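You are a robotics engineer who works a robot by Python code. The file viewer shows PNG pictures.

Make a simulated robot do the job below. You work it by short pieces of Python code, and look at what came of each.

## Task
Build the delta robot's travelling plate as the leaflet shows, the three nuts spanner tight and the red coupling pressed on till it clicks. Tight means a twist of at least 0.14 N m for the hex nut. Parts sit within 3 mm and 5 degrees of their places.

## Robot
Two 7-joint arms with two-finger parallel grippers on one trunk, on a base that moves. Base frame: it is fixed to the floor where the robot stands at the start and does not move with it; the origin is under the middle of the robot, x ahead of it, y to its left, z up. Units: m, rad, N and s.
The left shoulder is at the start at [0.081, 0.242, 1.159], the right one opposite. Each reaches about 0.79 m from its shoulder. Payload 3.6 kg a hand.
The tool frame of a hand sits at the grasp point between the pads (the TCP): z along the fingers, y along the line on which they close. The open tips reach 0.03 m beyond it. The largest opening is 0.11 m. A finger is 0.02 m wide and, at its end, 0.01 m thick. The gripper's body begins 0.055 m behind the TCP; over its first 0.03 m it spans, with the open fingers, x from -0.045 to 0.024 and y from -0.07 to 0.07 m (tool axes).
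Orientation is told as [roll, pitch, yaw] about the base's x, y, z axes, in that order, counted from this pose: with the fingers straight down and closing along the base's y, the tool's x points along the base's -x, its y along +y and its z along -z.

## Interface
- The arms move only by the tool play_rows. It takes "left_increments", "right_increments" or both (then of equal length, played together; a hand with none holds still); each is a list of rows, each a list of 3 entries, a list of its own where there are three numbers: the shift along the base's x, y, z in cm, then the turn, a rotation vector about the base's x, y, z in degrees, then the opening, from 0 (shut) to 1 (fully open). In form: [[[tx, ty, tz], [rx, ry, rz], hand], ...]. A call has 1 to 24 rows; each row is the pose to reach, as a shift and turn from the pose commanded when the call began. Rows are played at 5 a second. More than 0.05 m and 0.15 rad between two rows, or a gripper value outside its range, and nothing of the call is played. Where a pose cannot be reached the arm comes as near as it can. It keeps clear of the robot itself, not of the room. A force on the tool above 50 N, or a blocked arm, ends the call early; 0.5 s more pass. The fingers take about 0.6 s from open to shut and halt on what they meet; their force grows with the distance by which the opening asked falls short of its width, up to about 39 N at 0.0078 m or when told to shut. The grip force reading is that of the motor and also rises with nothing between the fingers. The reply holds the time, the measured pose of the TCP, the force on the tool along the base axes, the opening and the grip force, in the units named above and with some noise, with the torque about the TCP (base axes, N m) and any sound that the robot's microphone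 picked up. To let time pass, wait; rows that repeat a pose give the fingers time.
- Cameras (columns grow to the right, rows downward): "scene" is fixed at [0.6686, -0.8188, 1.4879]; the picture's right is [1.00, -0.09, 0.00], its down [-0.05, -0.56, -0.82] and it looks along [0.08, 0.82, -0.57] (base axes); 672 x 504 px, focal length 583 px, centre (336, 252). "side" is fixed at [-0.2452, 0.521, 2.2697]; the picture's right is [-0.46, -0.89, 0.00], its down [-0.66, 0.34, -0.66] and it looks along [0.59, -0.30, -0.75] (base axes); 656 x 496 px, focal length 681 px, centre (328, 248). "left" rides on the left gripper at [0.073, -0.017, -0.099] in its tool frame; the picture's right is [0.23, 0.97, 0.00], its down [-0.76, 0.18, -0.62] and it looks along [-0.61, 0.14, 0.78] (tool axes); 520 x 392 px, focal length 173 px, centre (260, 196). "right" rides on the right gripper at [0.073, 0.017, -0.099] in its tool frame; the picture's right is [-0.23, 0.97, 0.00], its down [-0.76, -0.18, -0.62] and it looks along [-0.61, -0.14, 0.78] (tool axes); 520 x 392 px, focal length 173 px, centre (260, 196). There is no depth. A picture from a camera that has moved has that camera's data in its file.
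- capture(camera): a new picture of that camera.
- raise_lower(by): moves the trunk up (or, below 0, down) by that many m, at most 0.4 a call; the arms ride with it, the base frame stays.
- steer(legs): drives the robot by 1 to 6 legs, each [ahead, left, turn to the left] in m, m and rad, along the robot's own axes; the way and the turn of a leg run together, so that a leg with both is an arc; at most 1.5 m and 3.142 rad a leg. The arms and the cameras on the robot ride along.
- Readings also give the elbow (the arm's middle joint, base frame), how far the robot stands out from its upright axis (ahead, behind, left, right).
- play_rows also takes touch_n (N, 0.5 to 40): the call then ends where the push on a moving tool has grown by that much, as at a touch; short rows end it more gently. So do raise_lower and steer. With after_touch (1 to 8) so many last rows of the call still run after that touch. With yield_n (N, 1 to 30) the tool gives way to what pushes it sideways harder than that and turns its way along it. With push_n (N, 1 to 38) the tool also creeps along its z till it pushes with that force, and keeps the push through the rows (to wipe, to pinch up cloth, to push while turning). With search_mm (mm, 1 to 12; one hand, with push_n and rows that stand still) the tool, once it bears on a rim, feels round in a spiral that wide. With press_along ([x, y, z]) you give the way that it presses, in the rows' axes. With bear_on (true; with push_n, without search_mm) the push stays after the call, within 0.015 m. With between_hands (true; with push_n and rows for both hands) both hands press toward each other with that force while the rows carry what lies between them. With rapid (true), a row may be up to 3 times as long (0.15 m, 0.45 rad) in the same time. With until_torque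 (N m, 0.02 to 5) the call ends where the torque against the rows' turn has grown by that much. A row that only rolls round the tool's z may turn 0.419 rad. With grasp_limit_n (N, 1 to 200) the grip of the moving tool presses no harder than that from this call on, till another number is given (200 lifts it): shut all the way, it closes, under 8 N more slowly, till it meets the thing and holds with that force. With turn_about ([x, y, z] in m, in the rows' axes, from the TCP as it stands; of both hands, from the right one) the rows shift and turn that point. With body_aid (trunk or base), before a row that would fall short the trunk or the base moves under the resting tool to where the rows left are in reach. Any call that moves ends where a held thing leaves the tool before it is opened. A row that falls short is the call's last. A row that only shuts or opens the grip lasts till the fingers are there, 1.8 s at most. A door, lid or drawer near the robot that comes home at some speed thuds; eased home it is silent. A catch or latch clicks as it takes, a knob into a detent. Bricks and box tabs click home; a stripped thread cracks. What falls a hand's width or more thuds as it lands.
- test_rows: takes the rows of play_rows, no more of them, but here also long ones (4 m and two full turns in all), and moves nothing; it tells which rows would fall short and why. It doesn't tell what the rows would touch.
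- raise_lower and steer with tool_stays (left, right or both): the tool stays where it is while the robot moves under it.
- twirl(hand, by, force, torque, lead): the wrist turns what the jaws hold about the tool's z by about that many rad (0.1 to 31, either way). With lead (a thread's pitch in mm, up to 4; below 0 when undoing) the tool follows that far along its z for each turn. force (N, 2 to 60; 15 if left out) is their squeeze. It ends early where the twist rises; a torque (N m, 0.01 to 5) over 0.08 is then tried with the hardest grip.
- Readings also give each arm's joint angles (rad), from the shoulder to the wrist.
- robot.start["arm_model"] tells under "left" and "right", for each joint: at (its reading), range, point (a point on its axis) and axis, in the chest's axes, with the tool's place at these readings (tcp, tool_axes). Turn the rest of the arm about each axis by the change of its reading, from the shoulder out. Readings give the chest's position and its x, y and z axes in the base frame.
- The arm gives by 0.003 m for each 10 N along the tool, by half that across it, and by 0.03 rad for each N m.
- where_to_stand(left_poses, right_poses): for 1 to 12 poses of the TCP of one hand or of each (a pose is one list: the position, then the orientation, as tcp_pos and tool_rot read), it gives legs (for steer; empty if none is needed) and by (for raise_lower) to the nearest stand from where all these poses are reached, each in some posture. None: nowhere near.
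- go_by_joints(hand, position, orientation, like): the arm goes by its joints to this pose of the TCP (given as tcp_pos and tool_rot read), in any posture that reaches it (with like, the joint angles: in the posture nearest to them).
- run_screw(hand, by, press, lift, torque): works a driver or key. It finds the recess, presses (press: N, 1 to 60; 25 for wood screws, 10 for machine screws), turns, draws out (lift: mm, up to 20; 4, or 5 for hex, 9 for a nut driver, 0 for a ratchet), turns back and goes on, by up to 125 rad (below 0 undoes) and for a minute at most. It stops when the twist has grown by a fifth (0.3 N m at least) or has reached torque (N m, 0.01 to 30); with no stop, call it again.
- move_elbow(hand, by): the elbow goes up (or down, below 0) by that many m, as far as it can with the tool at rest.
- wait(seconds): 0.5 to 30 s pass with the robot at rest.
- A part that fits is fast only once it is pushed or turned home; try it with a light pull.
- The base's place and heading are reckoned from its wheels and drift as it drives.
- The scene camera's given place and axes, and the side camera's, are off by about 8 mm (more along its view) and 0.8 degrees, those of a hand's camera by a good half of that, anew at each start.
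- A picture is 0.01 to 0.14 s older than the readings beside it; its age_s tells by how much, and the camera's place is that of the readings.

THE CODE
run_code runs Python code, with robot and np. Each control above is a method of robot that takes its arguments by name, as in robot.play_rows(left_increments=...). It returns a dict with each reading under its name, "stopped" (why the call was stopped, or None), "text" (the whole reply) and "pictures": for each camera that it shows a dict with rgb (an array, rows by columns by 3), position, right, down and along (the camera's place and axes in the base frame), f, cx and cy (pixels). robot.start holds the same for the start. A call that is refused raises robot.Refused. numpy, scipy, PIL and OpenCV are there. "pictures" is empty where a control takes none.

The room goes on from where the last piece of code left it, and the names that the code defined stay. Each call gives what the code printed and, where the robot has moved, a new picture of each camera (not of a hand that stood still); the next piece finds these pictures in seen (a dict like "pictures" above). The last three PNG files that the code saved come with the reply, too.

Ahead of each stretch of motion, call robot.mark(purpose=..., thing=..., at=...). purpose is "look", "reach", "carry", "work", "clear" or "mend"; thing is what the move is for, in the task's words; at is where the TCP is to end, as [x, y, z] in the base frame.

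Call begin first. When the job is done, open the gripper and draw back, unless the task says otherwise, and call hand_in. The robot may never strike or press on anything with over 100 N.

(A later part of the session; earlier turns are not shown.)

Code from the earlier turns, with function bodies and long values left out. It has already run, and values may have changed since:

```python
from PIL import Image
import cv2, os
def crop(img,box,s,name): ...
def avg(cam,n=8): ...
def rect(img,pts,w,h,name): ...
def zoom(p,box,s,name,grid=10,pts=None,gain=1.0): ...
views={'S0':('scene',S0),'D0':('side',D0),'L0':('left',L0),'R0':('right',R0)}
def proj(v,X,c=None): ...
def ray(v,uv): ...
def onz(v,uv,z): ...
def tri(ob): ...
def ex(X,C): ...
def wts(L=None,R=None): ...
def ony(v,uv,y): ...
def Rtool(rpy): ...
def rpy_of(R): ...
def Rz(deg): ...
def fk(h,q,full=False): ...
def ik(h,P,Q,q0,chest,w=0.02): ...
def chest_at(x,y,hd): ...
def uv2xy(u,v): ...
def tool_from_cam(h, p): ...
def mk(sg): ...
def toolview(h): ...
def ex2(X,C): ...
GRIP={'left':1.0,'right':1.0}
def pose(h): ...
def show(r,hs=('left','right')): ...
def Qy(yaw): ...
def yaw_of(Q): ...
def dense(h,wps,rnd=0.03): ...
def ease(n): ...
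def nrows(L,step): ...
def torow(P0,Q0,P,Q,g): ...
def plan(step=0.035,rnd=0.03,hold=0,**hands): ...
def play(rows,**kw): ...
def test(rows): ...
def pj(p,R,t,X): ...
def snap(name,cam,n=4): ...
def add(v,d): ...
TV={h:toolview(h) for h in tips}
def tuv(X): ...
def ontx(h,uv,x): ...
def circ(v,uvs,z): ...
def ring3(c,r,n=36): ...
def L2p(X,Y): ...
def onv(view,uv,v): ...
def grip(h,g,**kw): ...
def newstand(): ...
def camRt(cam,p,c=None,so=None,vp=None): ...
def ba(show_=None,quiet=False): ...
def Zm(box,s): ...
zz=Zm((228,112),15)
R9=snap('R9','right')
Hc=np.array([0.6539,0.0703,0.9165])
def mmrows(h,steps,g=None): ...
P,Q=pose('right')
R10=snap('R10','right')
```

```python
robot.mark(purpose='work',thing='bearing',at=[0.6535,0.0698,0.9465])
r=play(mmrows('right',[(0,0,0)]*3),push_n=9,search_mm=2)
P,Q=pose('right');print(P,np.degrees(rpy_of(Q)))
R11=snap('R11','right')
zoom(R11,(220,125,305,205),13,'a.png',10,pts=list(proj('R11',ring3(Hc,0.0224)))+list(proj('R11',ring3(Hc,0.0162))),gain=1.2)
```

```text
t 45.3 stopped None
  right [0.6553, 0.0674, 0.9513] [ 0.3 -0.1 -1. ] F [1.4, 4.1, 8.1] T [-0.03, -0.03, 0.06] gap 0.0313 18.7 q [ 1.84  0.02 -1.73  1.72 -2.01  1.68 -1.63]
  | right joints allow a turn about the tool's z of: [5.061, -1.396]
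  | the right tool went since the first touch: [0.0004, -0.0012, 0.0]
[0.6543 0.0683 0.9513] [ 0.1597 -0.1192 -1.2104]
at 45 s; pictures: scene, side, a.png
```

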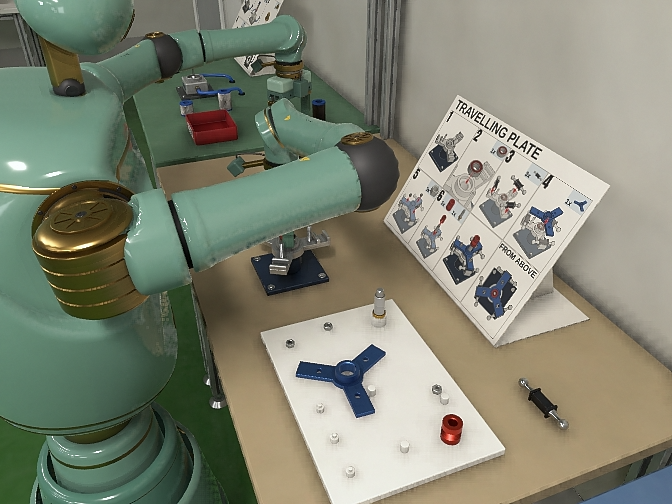

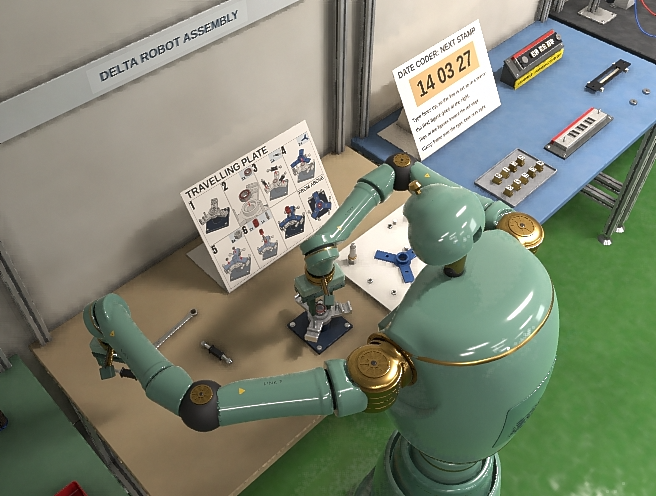

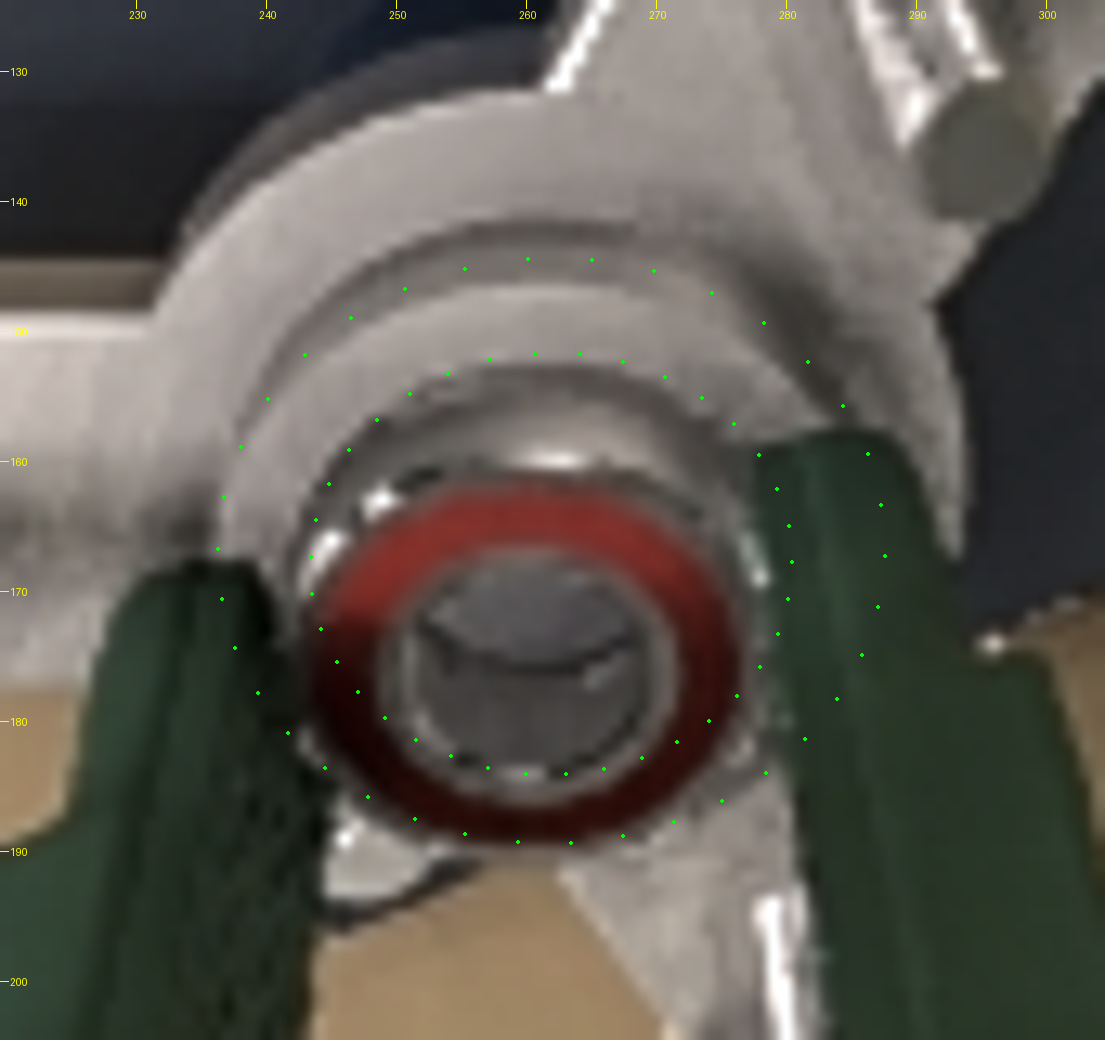

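```python
from scipy.ndimage import map_coordinates
def rectify(v,c,half,res,z=None,ang=0,gain=1.0):
    n=int(2*half/res); a=(np.arange(n)-n/2+.5)*res
    gx,gy=np.meshgrid(a,a)  # columns: +y ; rows: +x
    D=np.stack([gy,gx,0*gx],-1)@Rz(ang).T
    uv=proj(v,np.array(c)+D); img=(views[v] if isinstance(v,str) else v)[1]['rgb']
    o=cv2.remap(img,uv[...,0].astype(np.float32),uv[...,1].astype(np.float32),cv2.INTER_CUBIC)
    return np.clip(o*gain,0,255).astype(np.uint8)
def tv(v):
    h,p=views[v]; q=dict(TV[h][1]); q['rgb']=p['rgb']; return (h,q)
def drawc(im,res,circles,col=(0,255,0)):
    im=im.copy(); n=im.shape[0]
    for (dx,dy,r) in circles:
        for a in np.linspace(0,2*np.pi,60,endpoint=False):
            cv2.circle(im,(int(round(n/2-.5+(dy+r*np.sin(a))/res)),int(round(n/2-.5+(dx+r*np.cos(a))/res))),1,col,-1)
    return im
res=0.0001
ims=[drawc(rectify(tv(v),(0,0,0.0343),0.034,res,ang=180,gain=1.3)[:,::-1],res,[(0,0,0.016),(0,0,0.0224)]) for v in('R5','R10','R11','R9')]
Image.fromarray(np.vstack([np.hstack(ims[:2]),np.hstack(ims[2:])])).save('a.png')
ims=[drawc(rectify(v,Hc,0.034,res,gain=1.2),res,[(0,0,0.0162),(0,0,0.0224)]) for v in('L1','R8')]
Image.fromarray(np.hstack(ims)).save('b.png')
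```

```text
at 45 s; pictures: a.png, b.png
```

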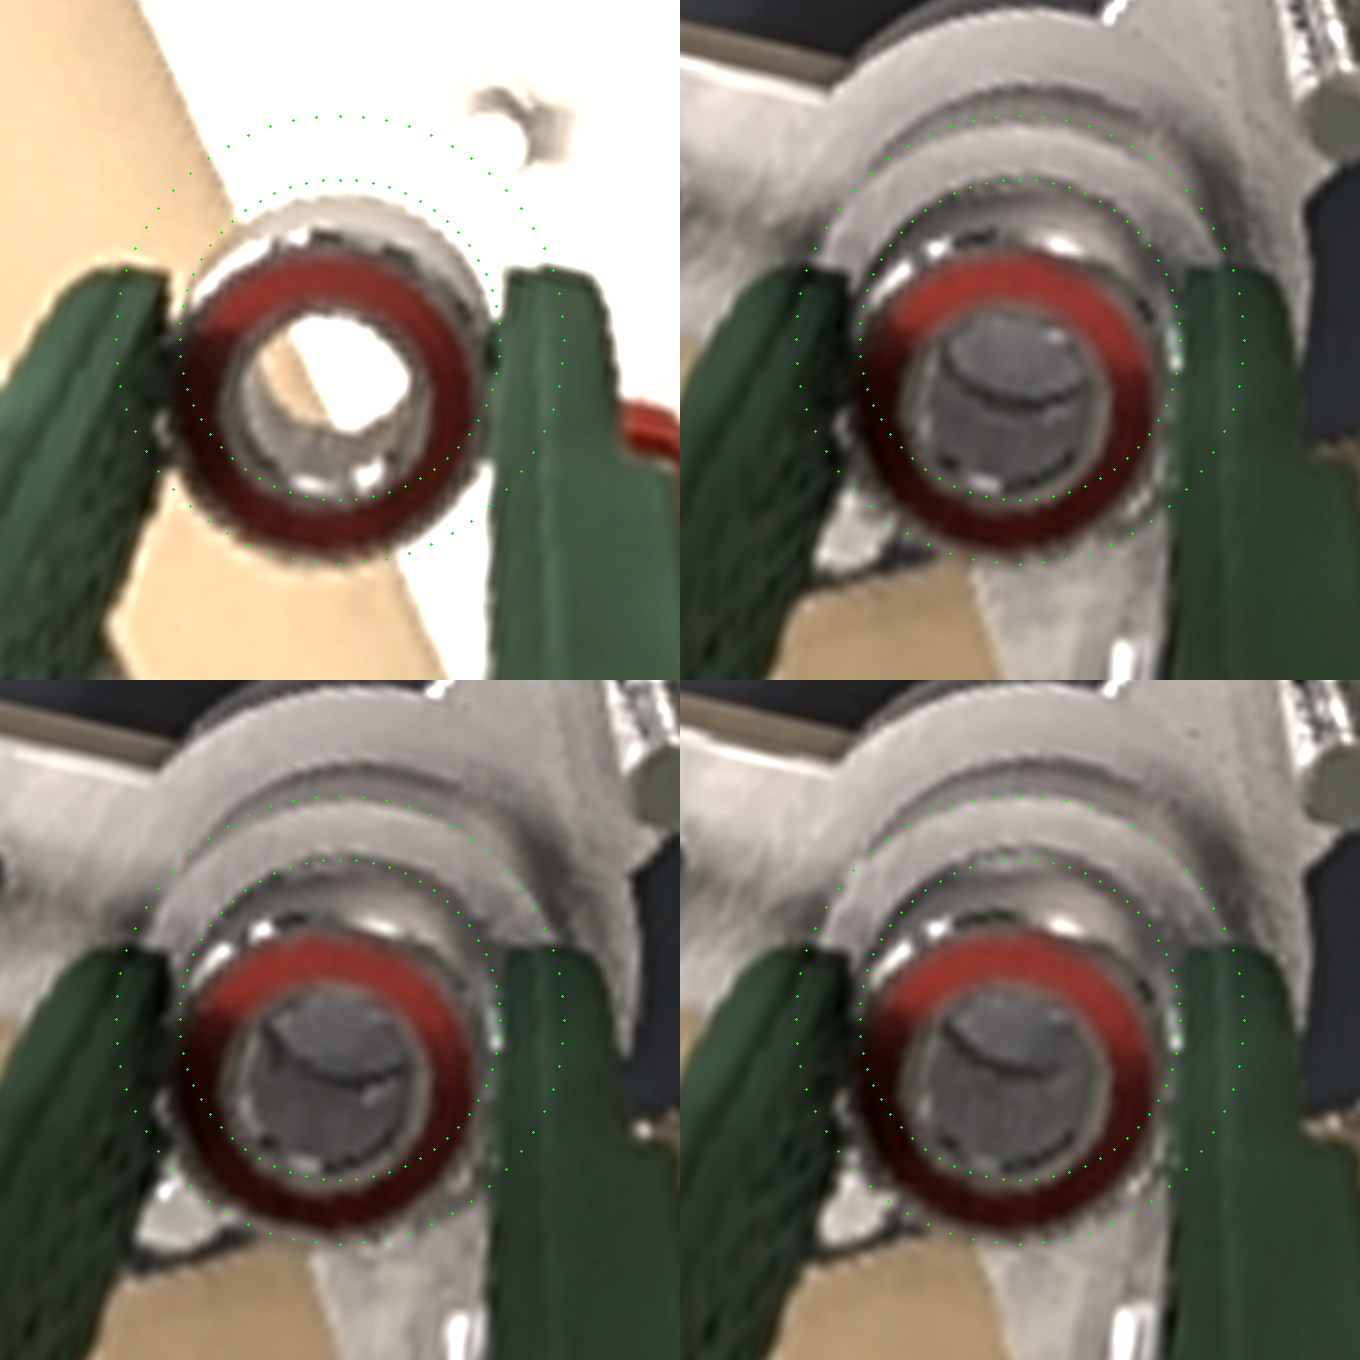

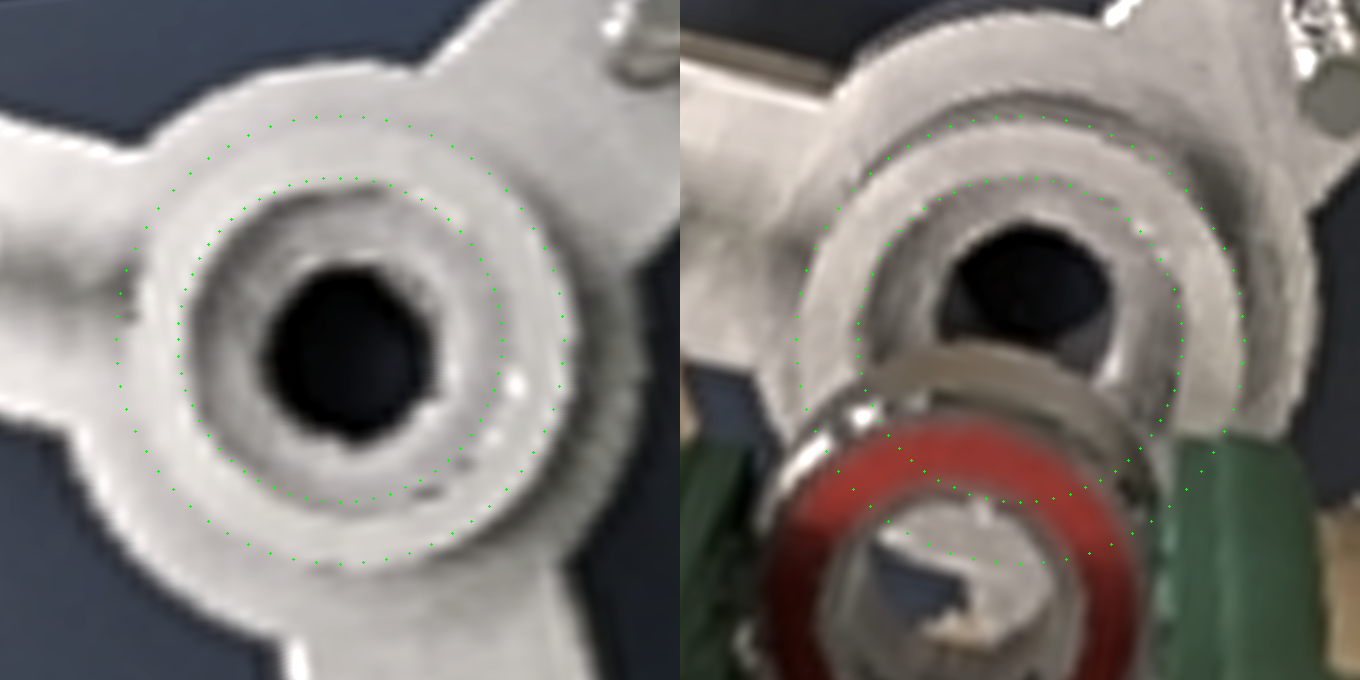

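```python
robot.mark(purpose='mend',thing='bearing (sat on the rim)',at=[0.6522,0.0695,0.9465])
r=play(mmrows('right',[(0,0.5,2.0),(-0.6,0.9,3.0),(-1.6,1.3,3.0),(-1.6,1.3,3.0)]))
P,Q=pose('right');print(P,np.degrees(rpy_of(Q)))
R12=snap('R12','right')
def inhand(v,z,circles,half=0.034,res=0.0001,gain=1.3,c=(0,0)): return drawc(rectify(tv(v),(c[0],c[1],z),half,res,ang=180,gain=gain)[:,::-1],res,circles)
zt=0.0343+P[2]-0.951
Image.fromarray(np.hstack([inhand('R12',zt,[(0.0009,-0.0002,0.0164),(0.0009,-0.0002,0.0216)]),inhand('R10',0.0343,[(0,0,0.0164),(0,0,0.0216)])])).save('a.png')
```

```text
t 46.4 stopped None
  right [0.6537, 0.0676, 0.9518] [ 0.2  0.  -0.1] F [-0.3, -0.3, 0.6] T [-0.01, 0.01, -0.03] gap 0.0313 18.9 q [ 1.84  0.02 -1.73  1.73 -2.    1.68 -1.63]
  | right joints allow a turn about the tool's z of: [5.061, -1.396]
[0.6508 0.0685 0.952 ] [ 0.1564 -0.0587 -0.2572]
at 46 s; pictures: scene, side, a.png
```

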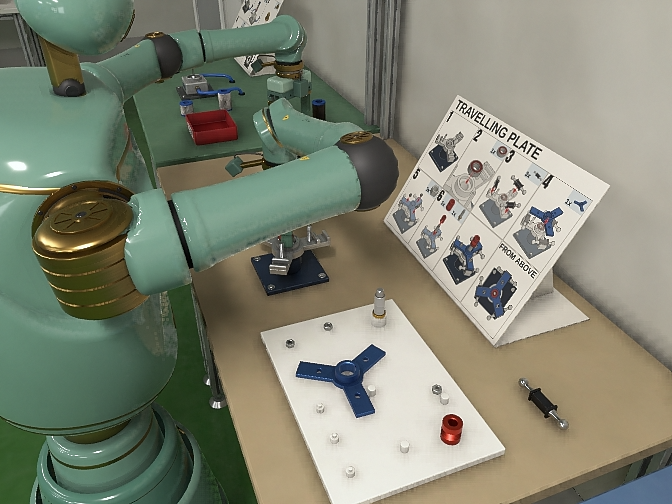

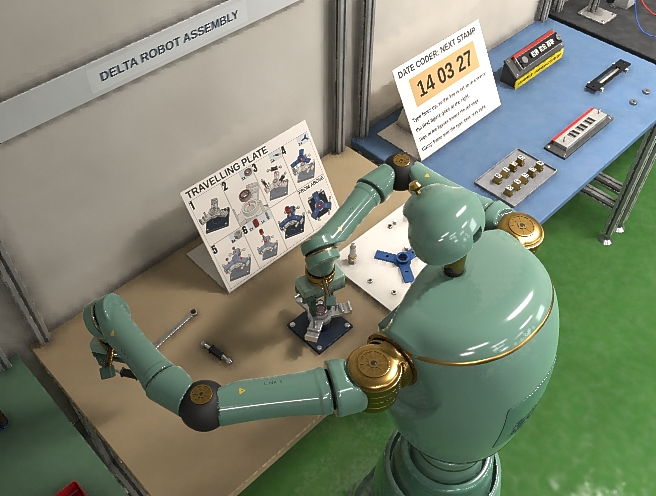

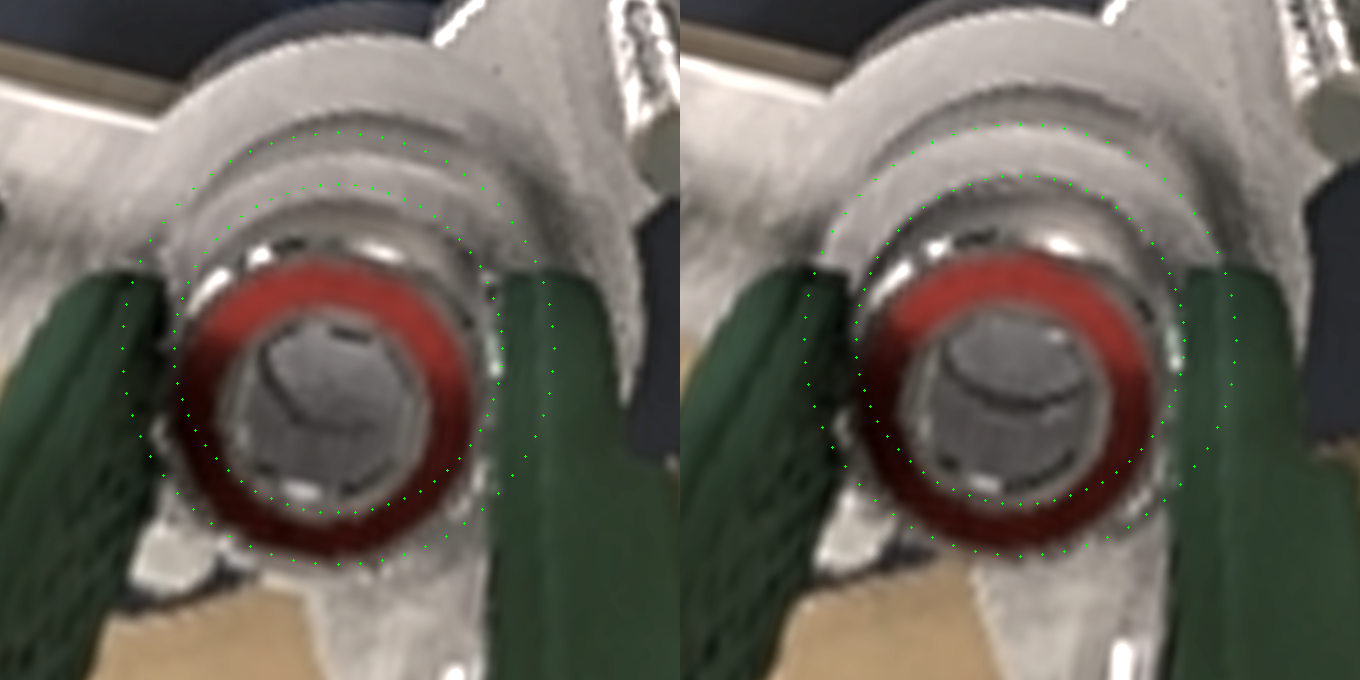

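```python
r=play(mmrows('right',[(1.2,0.9,0),(1.2,0.9,0)]))
P,Q=pose('right');print(P,np.degrees(rpy_of(Q)))
R13=snap('R13','right')
zt=0.0343+P[2]-0.951
Image.fromarray(np.hstack([inhand('R13',zt,[(0.0011,-0.0002,0.0164),(0.0011,-0.0002,0.0216)]),inhand('R10',0.0343,[(0,0,0.0164),(0,0,0.0216)])])).save('a.png')
```

```text
t 47.1 stopped None
  right [0.6548, 0.0696, 0.9511] [ 0.2 -0.1  0. ] F [1.2, 0.0, 0.5] T [0.01, -0.02, -0.01] gap 0.0313 18.2 q [ 1.84  0.02 -1.73  1.72 -2.    1.68 -1.64]
  | right joints allow a turn about the tool's z of: [5.061, -1.396]
[0.6529 0.0697 0.9517] [ 0.2325 -0.0368 -0.2229]
at 47 s; pictures: scene, side, a.png
```

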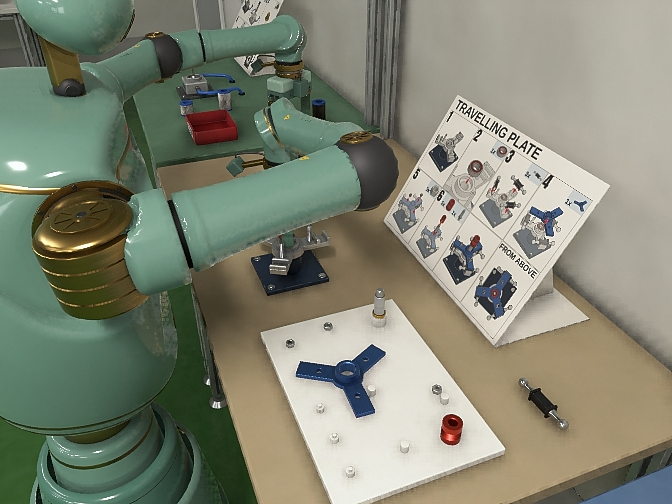

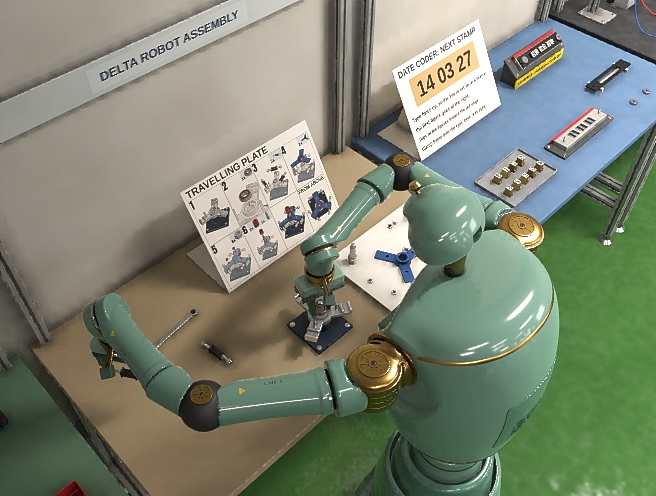

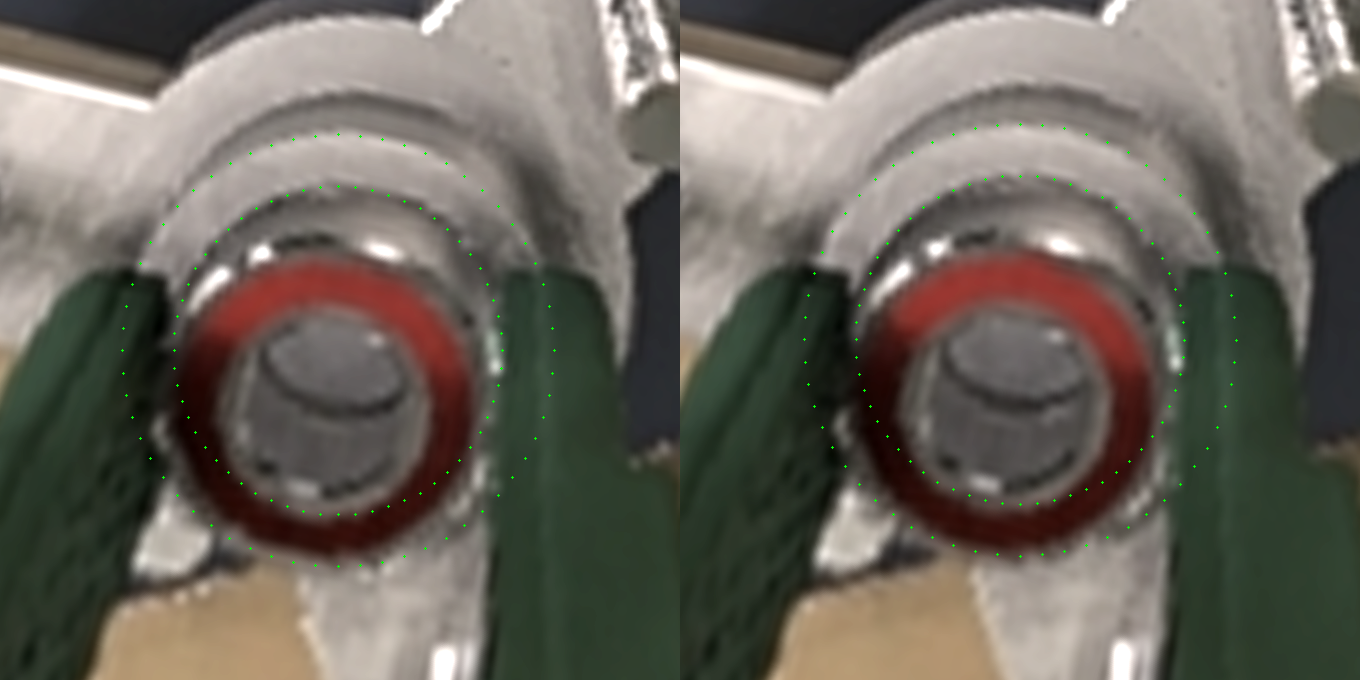

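```python
robot.mark(purpose='carry',thing='bearing',at=[0.6527,0.0697,0.9465])
r=play(mmrows('right',[(0,0,-k) for k in range(1,10)]),touch_n=8)
P,Q=pose('right');print(P,np.degrees(rpy_of(Q)))
R14=snap('R14','right')
zt=0.0343+P[2]-0.951
Image.fromarray(np.hstack([inhand('R14',zt,[(0.0011,-0.0002,0.0164),(0.0011,-0.0002,0.0216)]),inhand('R13',0.035,[(0.0011,-0.0002,0.0164),(0.0011,-0.0002,0.0216)])])).save('a.png')
```

```text
t 48.8 stopped stopped in row 6 (right hand): the force on the tool changed by as much as was asked; the commanded pose now lies on the row's line, as far along as the tool got
  right [0.6539, 0.069, 0.9504] [ 0.   0.  -0.1] F [0.7, -1.0, 1.3] T [-0.05, 0.04, 0.02] gap 0.0313 18.0 q [ 1.84  0.01 -1.73  1.72 -2.    1.68 -1.64]
  | right joints allow a turn about the tool's z of: [5.061, -1.396]
  | stopped in row 6 (right hand): the force on the tool changed by as much as was asked; the commanded pose now lies on the row's line, as far along as the tool got
[0.6527 0.0705 0.9507] [ 0.0171 -0.1062 -0.2976]
at 49 s; pictures: scene, side, a.png
```

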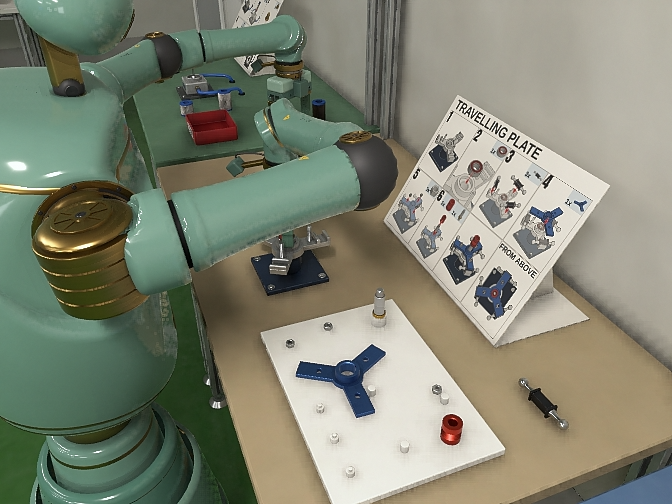

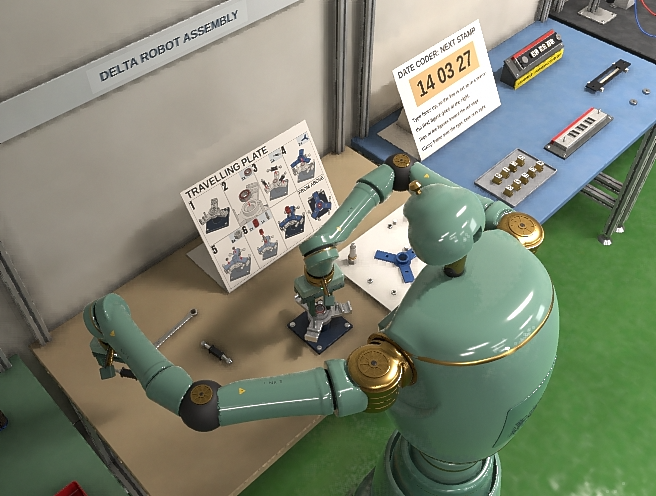

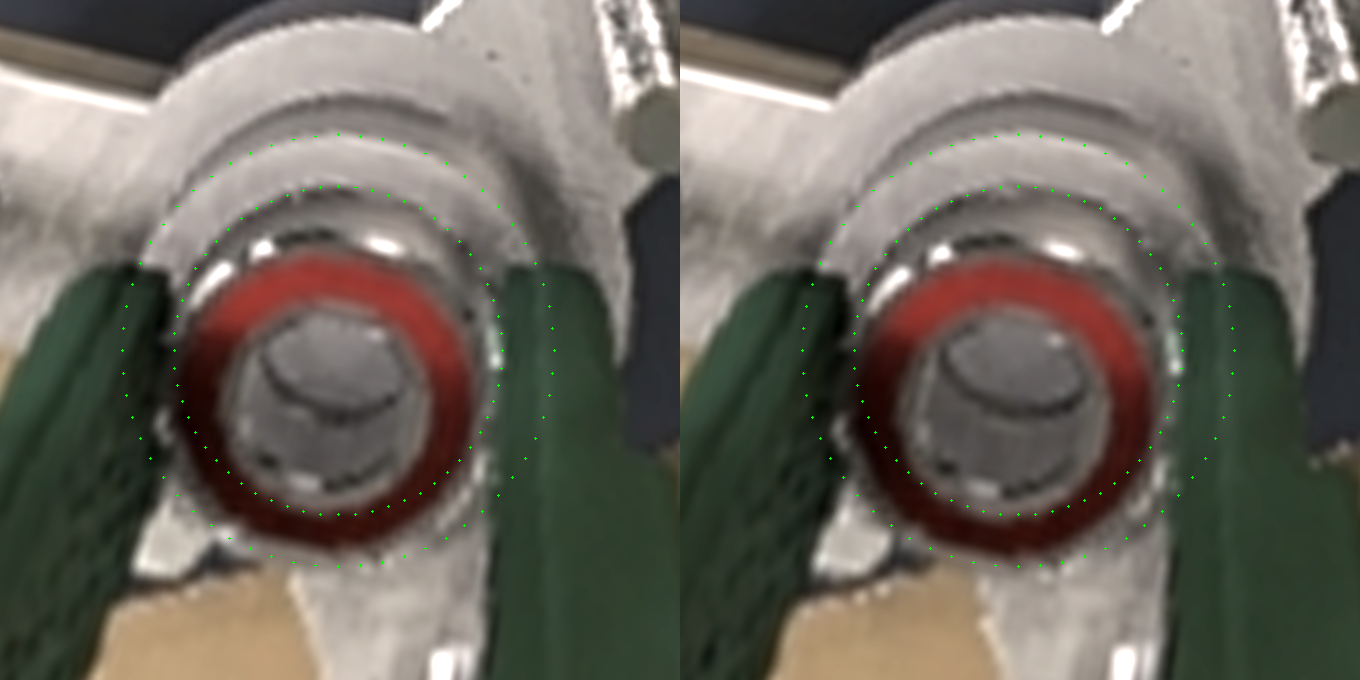

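```python
robot.mark(purpose='work',thing='bearing',at=[0.6527,0.0700,0.9465])
r=play(mmrows('right',[(0,0,0)]*9),push_n=20,grasp_limit_n=35)
P,Q=pose('right');print(P,np.degrees(rpy_of(Q)))
R15=snap('R15','right')
zt=0.0343+P[2]-0.951
Image.fromarray(np.hstack([inhand('R15',zt,[(0.0011,-0.0002,0.0164),(0.0011,-0.0002,0.0216)]),inhand('R14',0.034,[(0.0011,-0.0002,0.0164),(0.0011,-0.0002,0.0216)])])).save('a.png')
```

```text
t 50.8 stopped None
  right [0.6534, 0.0693, 0.9504] [ 0.   0.  -0.1] F [0.5, 2.5, 18.4] T [-0.31, 0.09, 0.03] gap 0.0311 29.7 q [ 1.84  0.01 -1.73  1.71 -2.    1.68 -1.64]
  | right joints allow a turn about the tool's z of: [5.061, -1.396]
[0.6522 0.0709 0.9508] [ 0.051  -0.11   -0.2923]
at 51 s; pictures: scene, side, a.png
```

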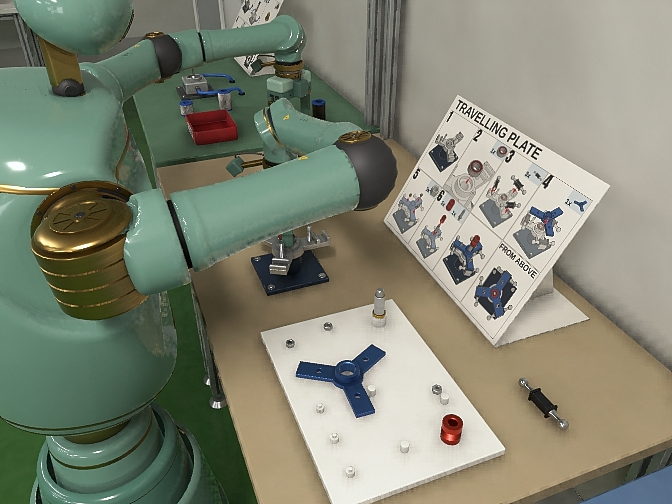

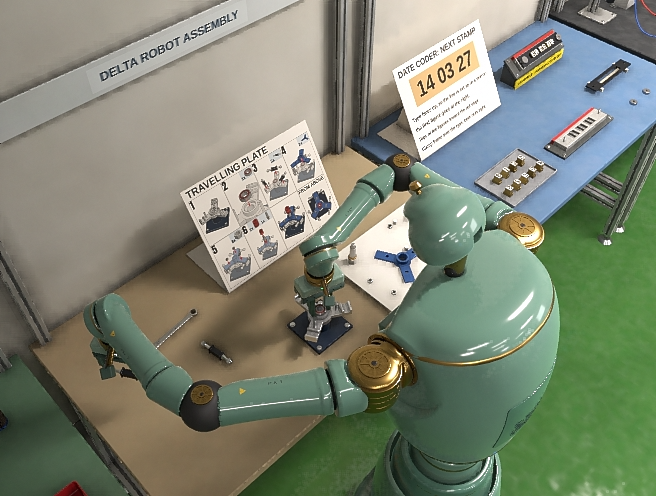

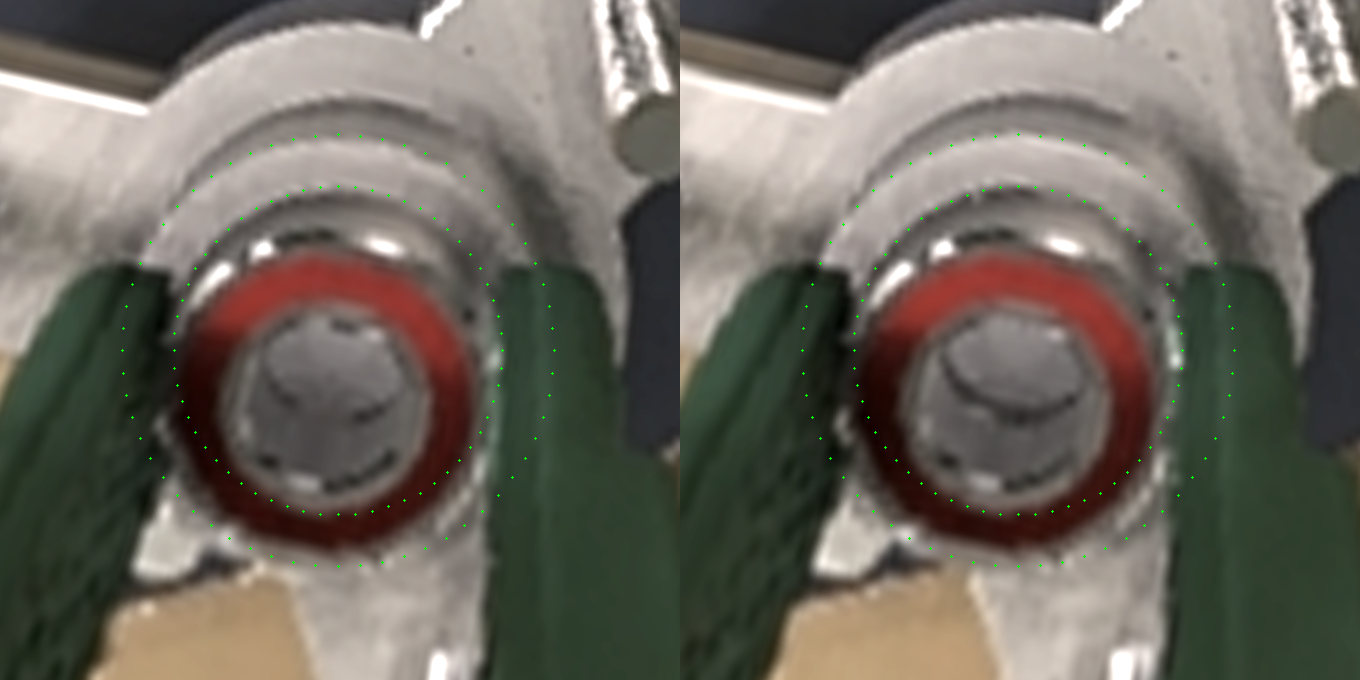

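```python
S4=snap('S4','scene',6);D5=snap('D5','side',6)
zoom(S4,(250,205,335,285),13,'a.png',10,gain=1.3)
zoom(D5,(290,280,360,345),14,'b.png',10)
zoom(R15,(165,100,345,235),8,'c.png',10,gain=1.4)
print(r['text'])
```

```text
time_s: 50.8
left_tcp_pos: [0.6769, 0.5331, 0.9827]
left_tool_rot: [0.0, 0.003, -0.726]
left_contact_force: [1.0, 0.4, -0.4]
left_mean force: [-0.2, 0.01, -0.92]
left_ft_torque: [-0.03, -0.01, -0.02]
left_finger_gap: 0.099
left_finger_force: 13.9
left_joint angles: [1.738, 1.035, -1.524, 1.107, 2.194, -1.97, -0.326]
left_elbow: [0.4041, 0.4337, 1.1627]
right_tcp_pos: [0.6534, 0.0693, 0.9504]
right_tool_rot: [0.0, 0.0, -0.002]
right_contact_force: [0.5, 2.5, 18.4]
right_mean force: [0.53, -0.07, 17.94]
right_ft_torque: [-0.31, 0.09, 0.03]
right_finger_gap: 0.0311
right_finger_force: 29.7
right_joint angles: [1.841, 0.01, -1.731, 1.712, -1.998, 1.677, -1.644]
right_elbow: [0.7471, -0.2011, 1.1881]
right joints allow a turn about the tool's z of: [5.061, -1.396]
trunk travel left (down, up): [-0.277, 0.486]
robot x, y, heading: [0.307, -0.1159, 0.315]
stands out: [0.615, 0.318, 0.584, 0.298]
chest position: [0.3649, -0.0978, 1.1637]
chest axes: [[0.9369, 0.3063, -0.1685], [-0.3107, 0.9505, -0.0002], [0.1601, 0.0525, 0.9857]]
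at 51 s; pictures: a.png, b.png, c.png
```

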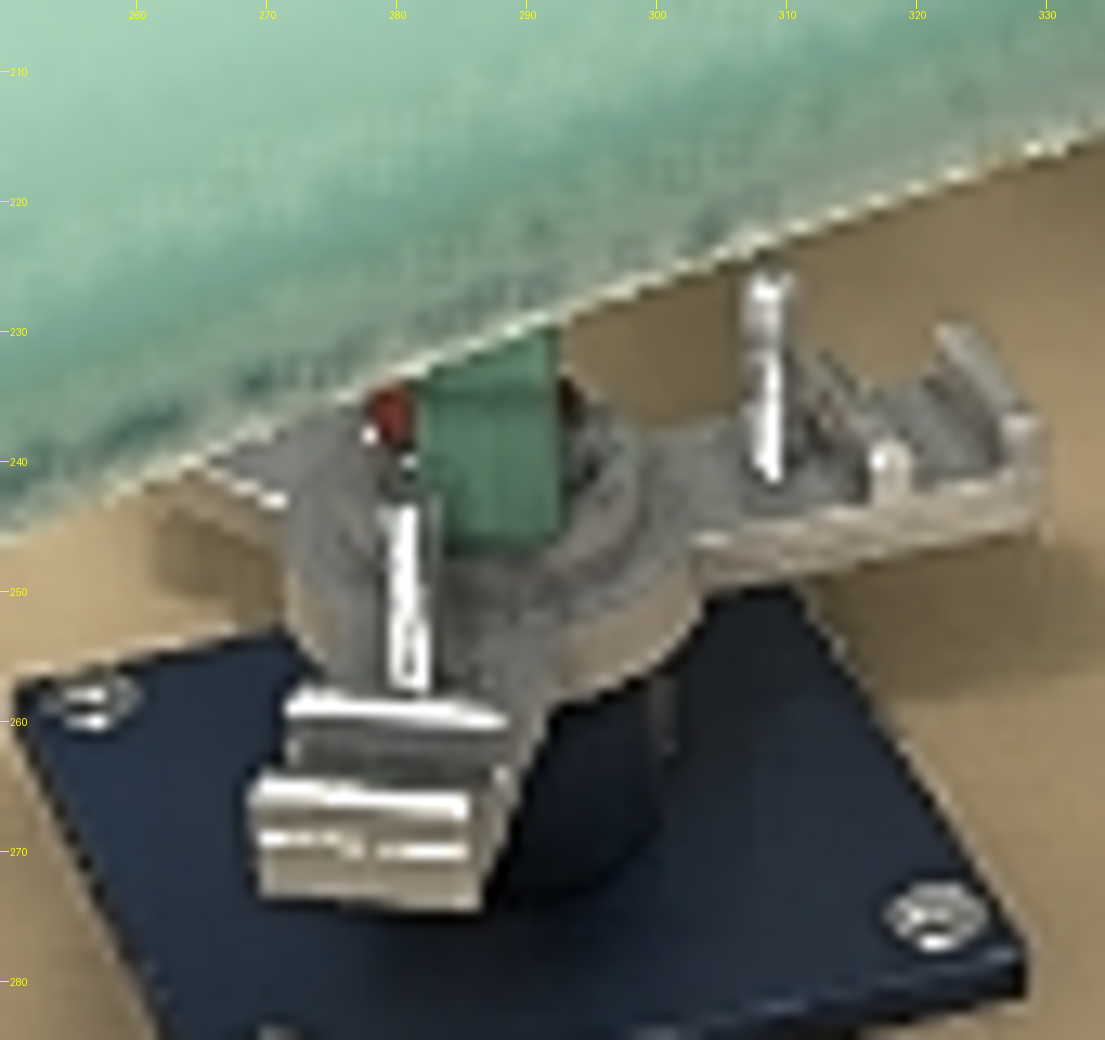

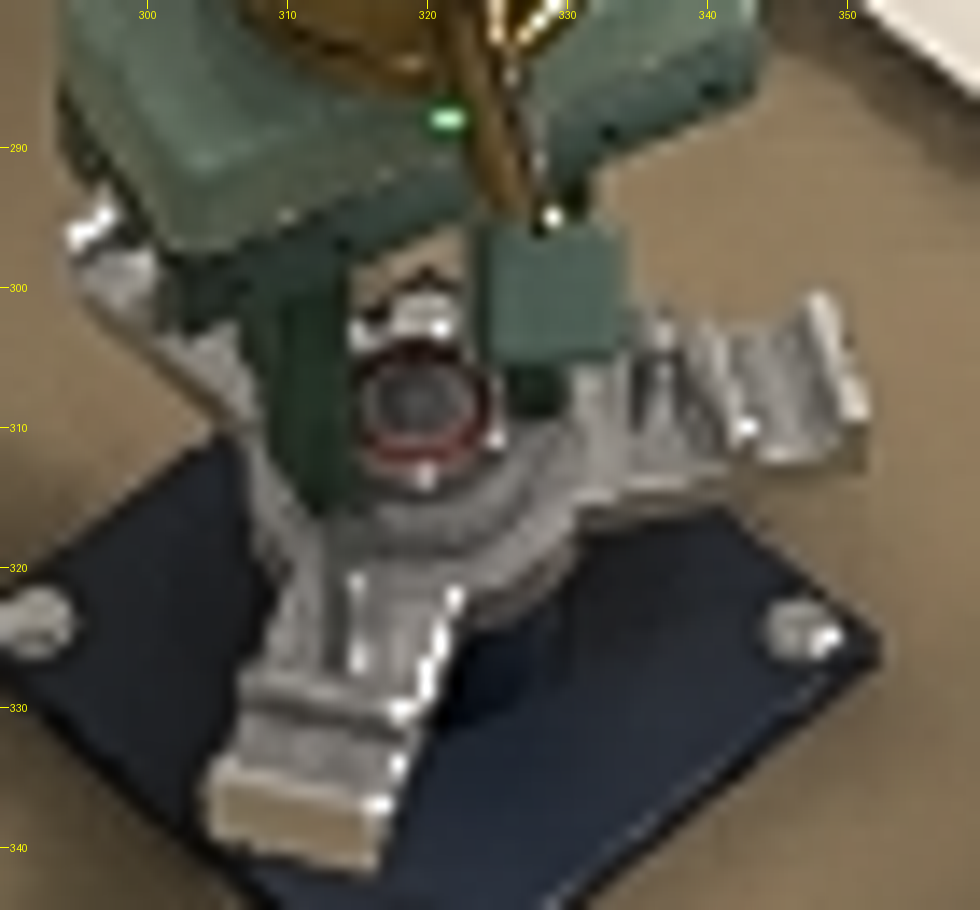

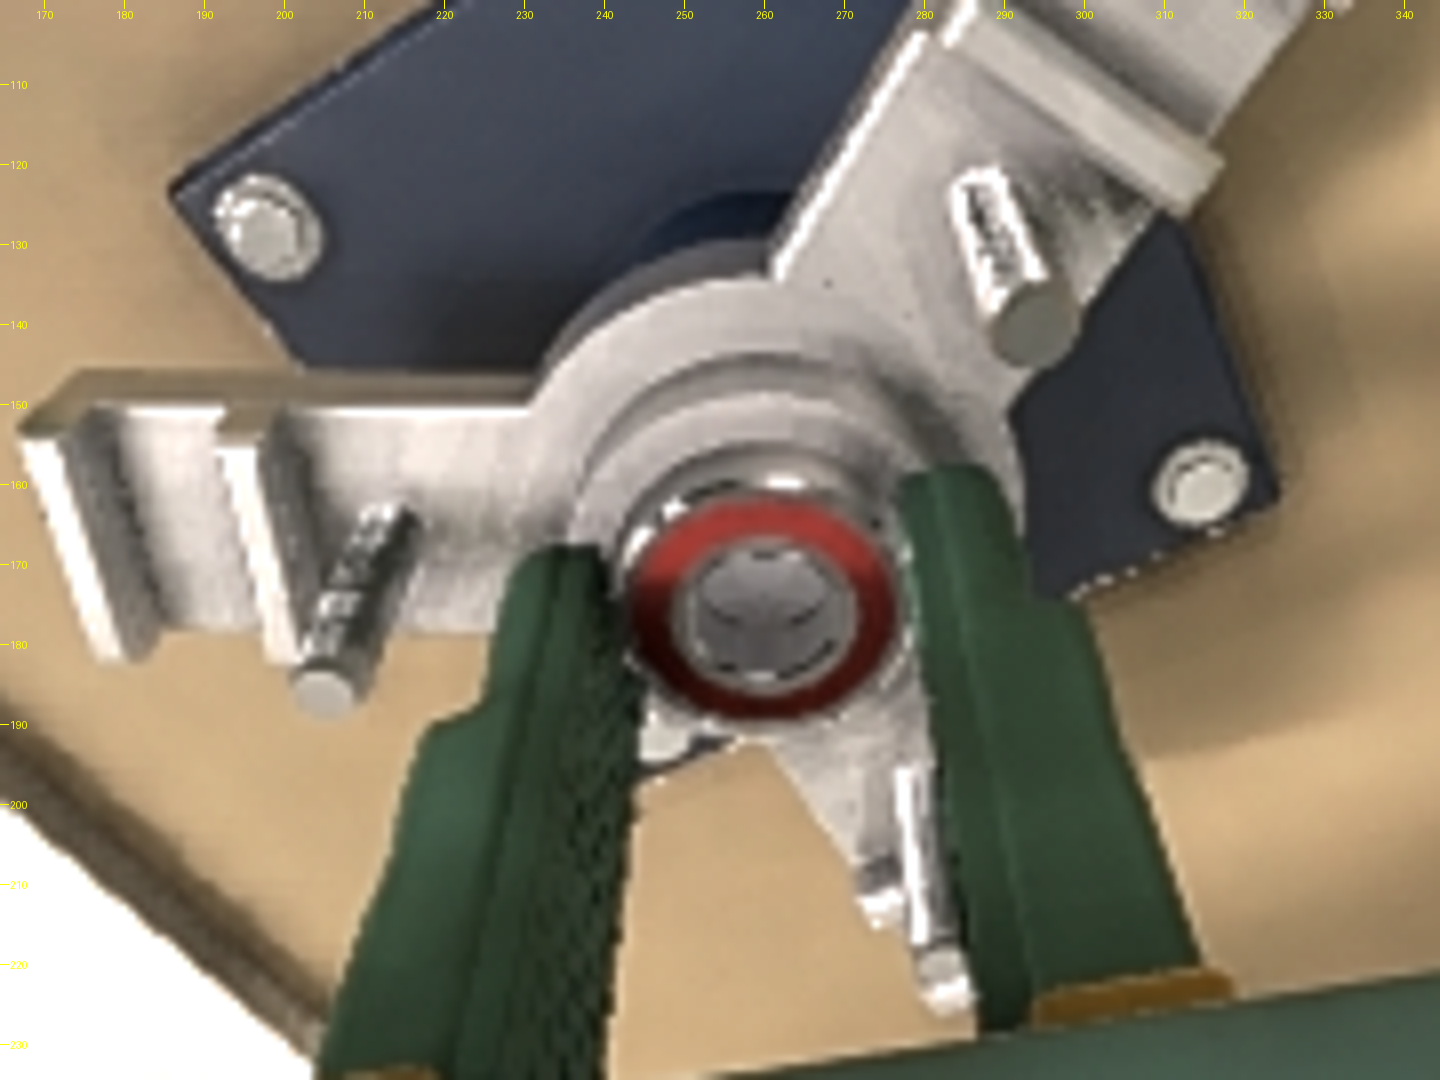

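```python
robot.mark(purpose='work',thing='bearing',at=[0.6527,0.0712,0.9465])
r=play(mmrows('right',[(0,0,0)]*3+[(0.04*k,0.11*k,0) for k in range(1,9)]+[(0.32,0.88,0)]*3),push_n=4)
print(r.get('right_mean force'))
P,Q=pose('right');print(P,np.degrees(rpy_of(Q)))
R16=snap('R16','right')
zt=0.0343+P[2]-0.951
Image.fromarray(np.hstack([inhand('R16',zt,[(0.0011,-0.0002,0.0164),(0.0011,-0.0002,0.0216)]),inhand('R15',0.034,[(0.0011,-0.0002,0.0164),(0.0011,-0.0002,0.0216)])])).save('a.png')
```

```text
t 53.8 stopped None
  right [0.6534, 0.0694, 0.9504] [ 0.   0.  -0.1] F [-0.5, -1.3, 3.3] T [0.02, -0.04, 0.02] gap 0.0312 30.6 q [ 1.84  0.01 -1.73  1.71 -2.    1.68 -1.64]
  | right joints allow a turn about the tool's z of: [5.061, -1.396]
[-0.26, -1.34, 3.43]
[0.6522 0.0709 0.9508] [ 0.0124 -0.0748 -0.2989]
at 54 s; pictures: scene, side, a.png
```

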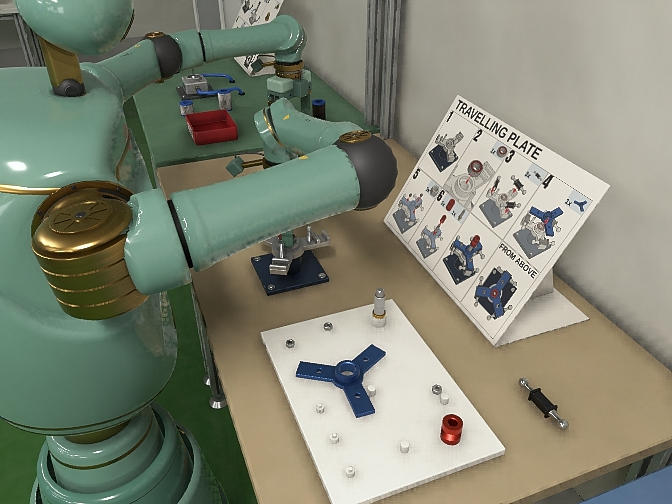

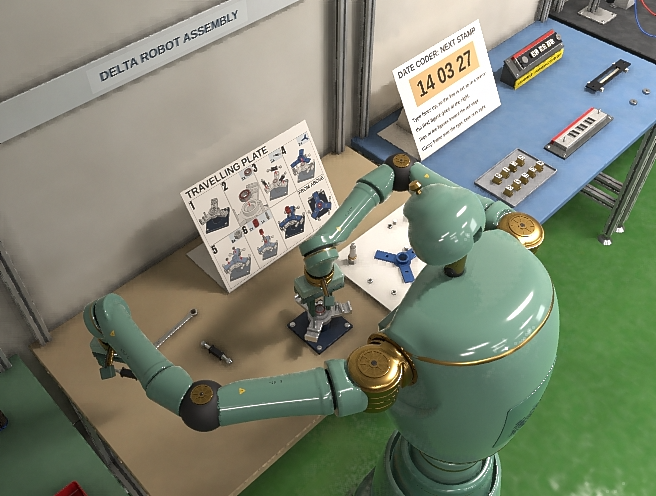

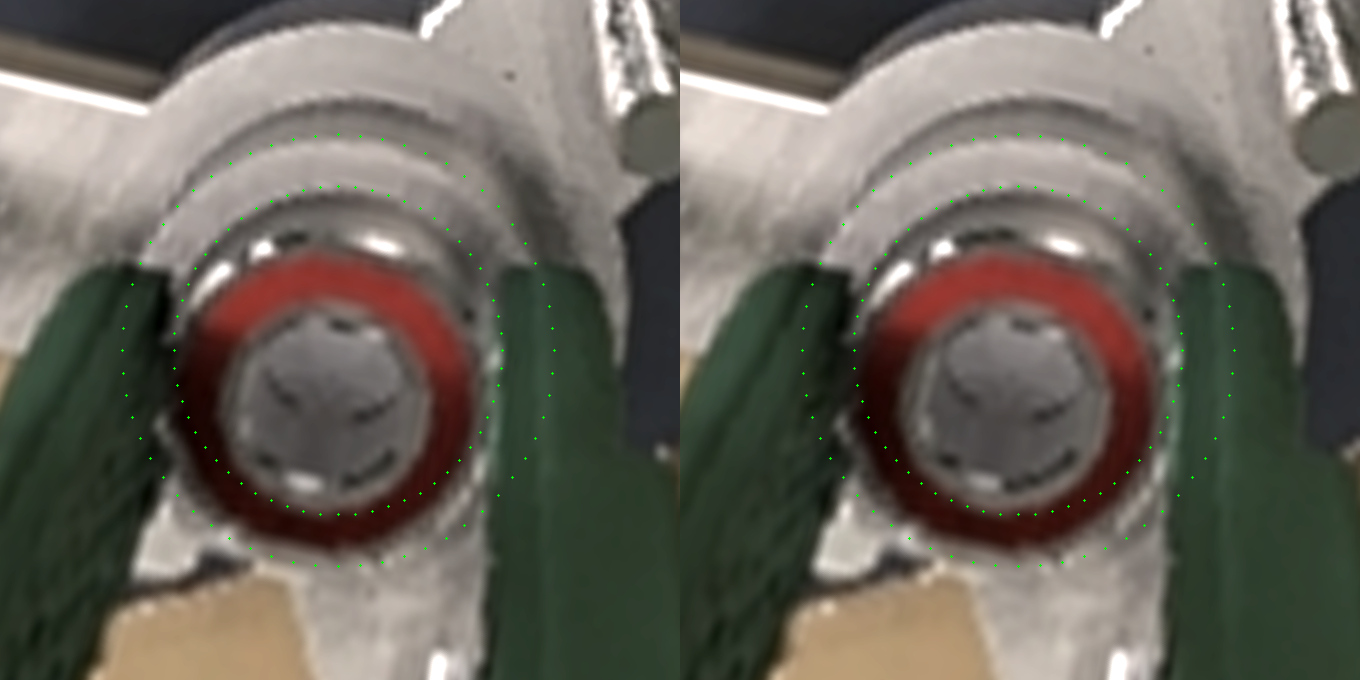

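```python
def rw(h,steps,g=None):
    g=GRIP[h] if g is None else g
    return {h+'_increments':[[[s[0]/10,s[1]/10,s[2]/10],[float(a) for a in s[3:6]] if len(s)>3 else [0,0,0],g] for s in steps]}
def stat(h,r):
    P,Q=pose(h); print('   cam pose',P,np.degrees(rpy_of(Q)),'mean',r.get(h+'_mean force')); return P,Q
robot.mark(purpose='mend',thing='bearing (sits on the rim)',at=[0.6527,0.0708,0.9465])
piv=[0.001,0,-0.0343]
r=play(rw('right',[(0,-0.4,2,0,0.5,0),(-1.0,-0.7,2.6,0,2,0),(-1.2,-0.7,2.6,0,3,0)]),turn_about=piv); P,Q=stat('right',r)
print(P+Q@np.array([-0.0011,0,0.0343]))
r=play(rw('right',[(0,0,0)]*4+[(0.4*k,0,0) for k in range(1,10)]+[(3.6,0,0)]*3),push_n=4); P,Q=stat('right',r)
print(P+Q@np.array([-0.0011,0,0.0343]))
R17=snap('R17','right')
Image.fromarray(np.hstack([inhand('R17',0.0338,[(0.0011,-0.0002,0.0164),(0.0011,-0.0002,0.0216)]),inhand('R16',0.034,[(0.0011,-0.0002,0.0164),(0.0011,-0.0002,0.0216)])])).save('a.png')
```

```text
t 54.6 stopped None
  right [0.6566, 0.0693, 0.9513] [ 0.3  3.2 -0.2] F [0.0, 0.3, -0.7] T [0.0, -0.01, -0.02] gap 0.0312 30.2 q [ 1.82  0.03 -1.71  1.69 -1.96  1.67 -1.68]
  | right joints allow a turn about the tool's z of: [5.061, -1.396]
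   cam pose [0.6548 0.0703 0.9519] [ 0.2382  3.2125 -0.3339] mean None
[0.654  0.0705 0.9176]
t 58.0 stopped None
  right [0.6576, 0.0706, 0.9523] [ 0.2  3.3 -0.2] F [-2.9, -0.8, 4.0] T [-0.06, 0.04, -0.05] gap 0.0312 30.6 q [ 1.83  0.03 -1.72  1.68 -1.96  1.67 -1.7 ]
  | right joints allow a turn about the tool's z of: [5.061, -1.222]
   cam pose [0.6556 0.0703 0.9522] [ 0.1311  3.3154 -0.3137] mean [-3.45, -0.95, 4.06]
[0.6547 0.0703 0.9179]
at 58 s; pictures: scene, right, side, a.png
```

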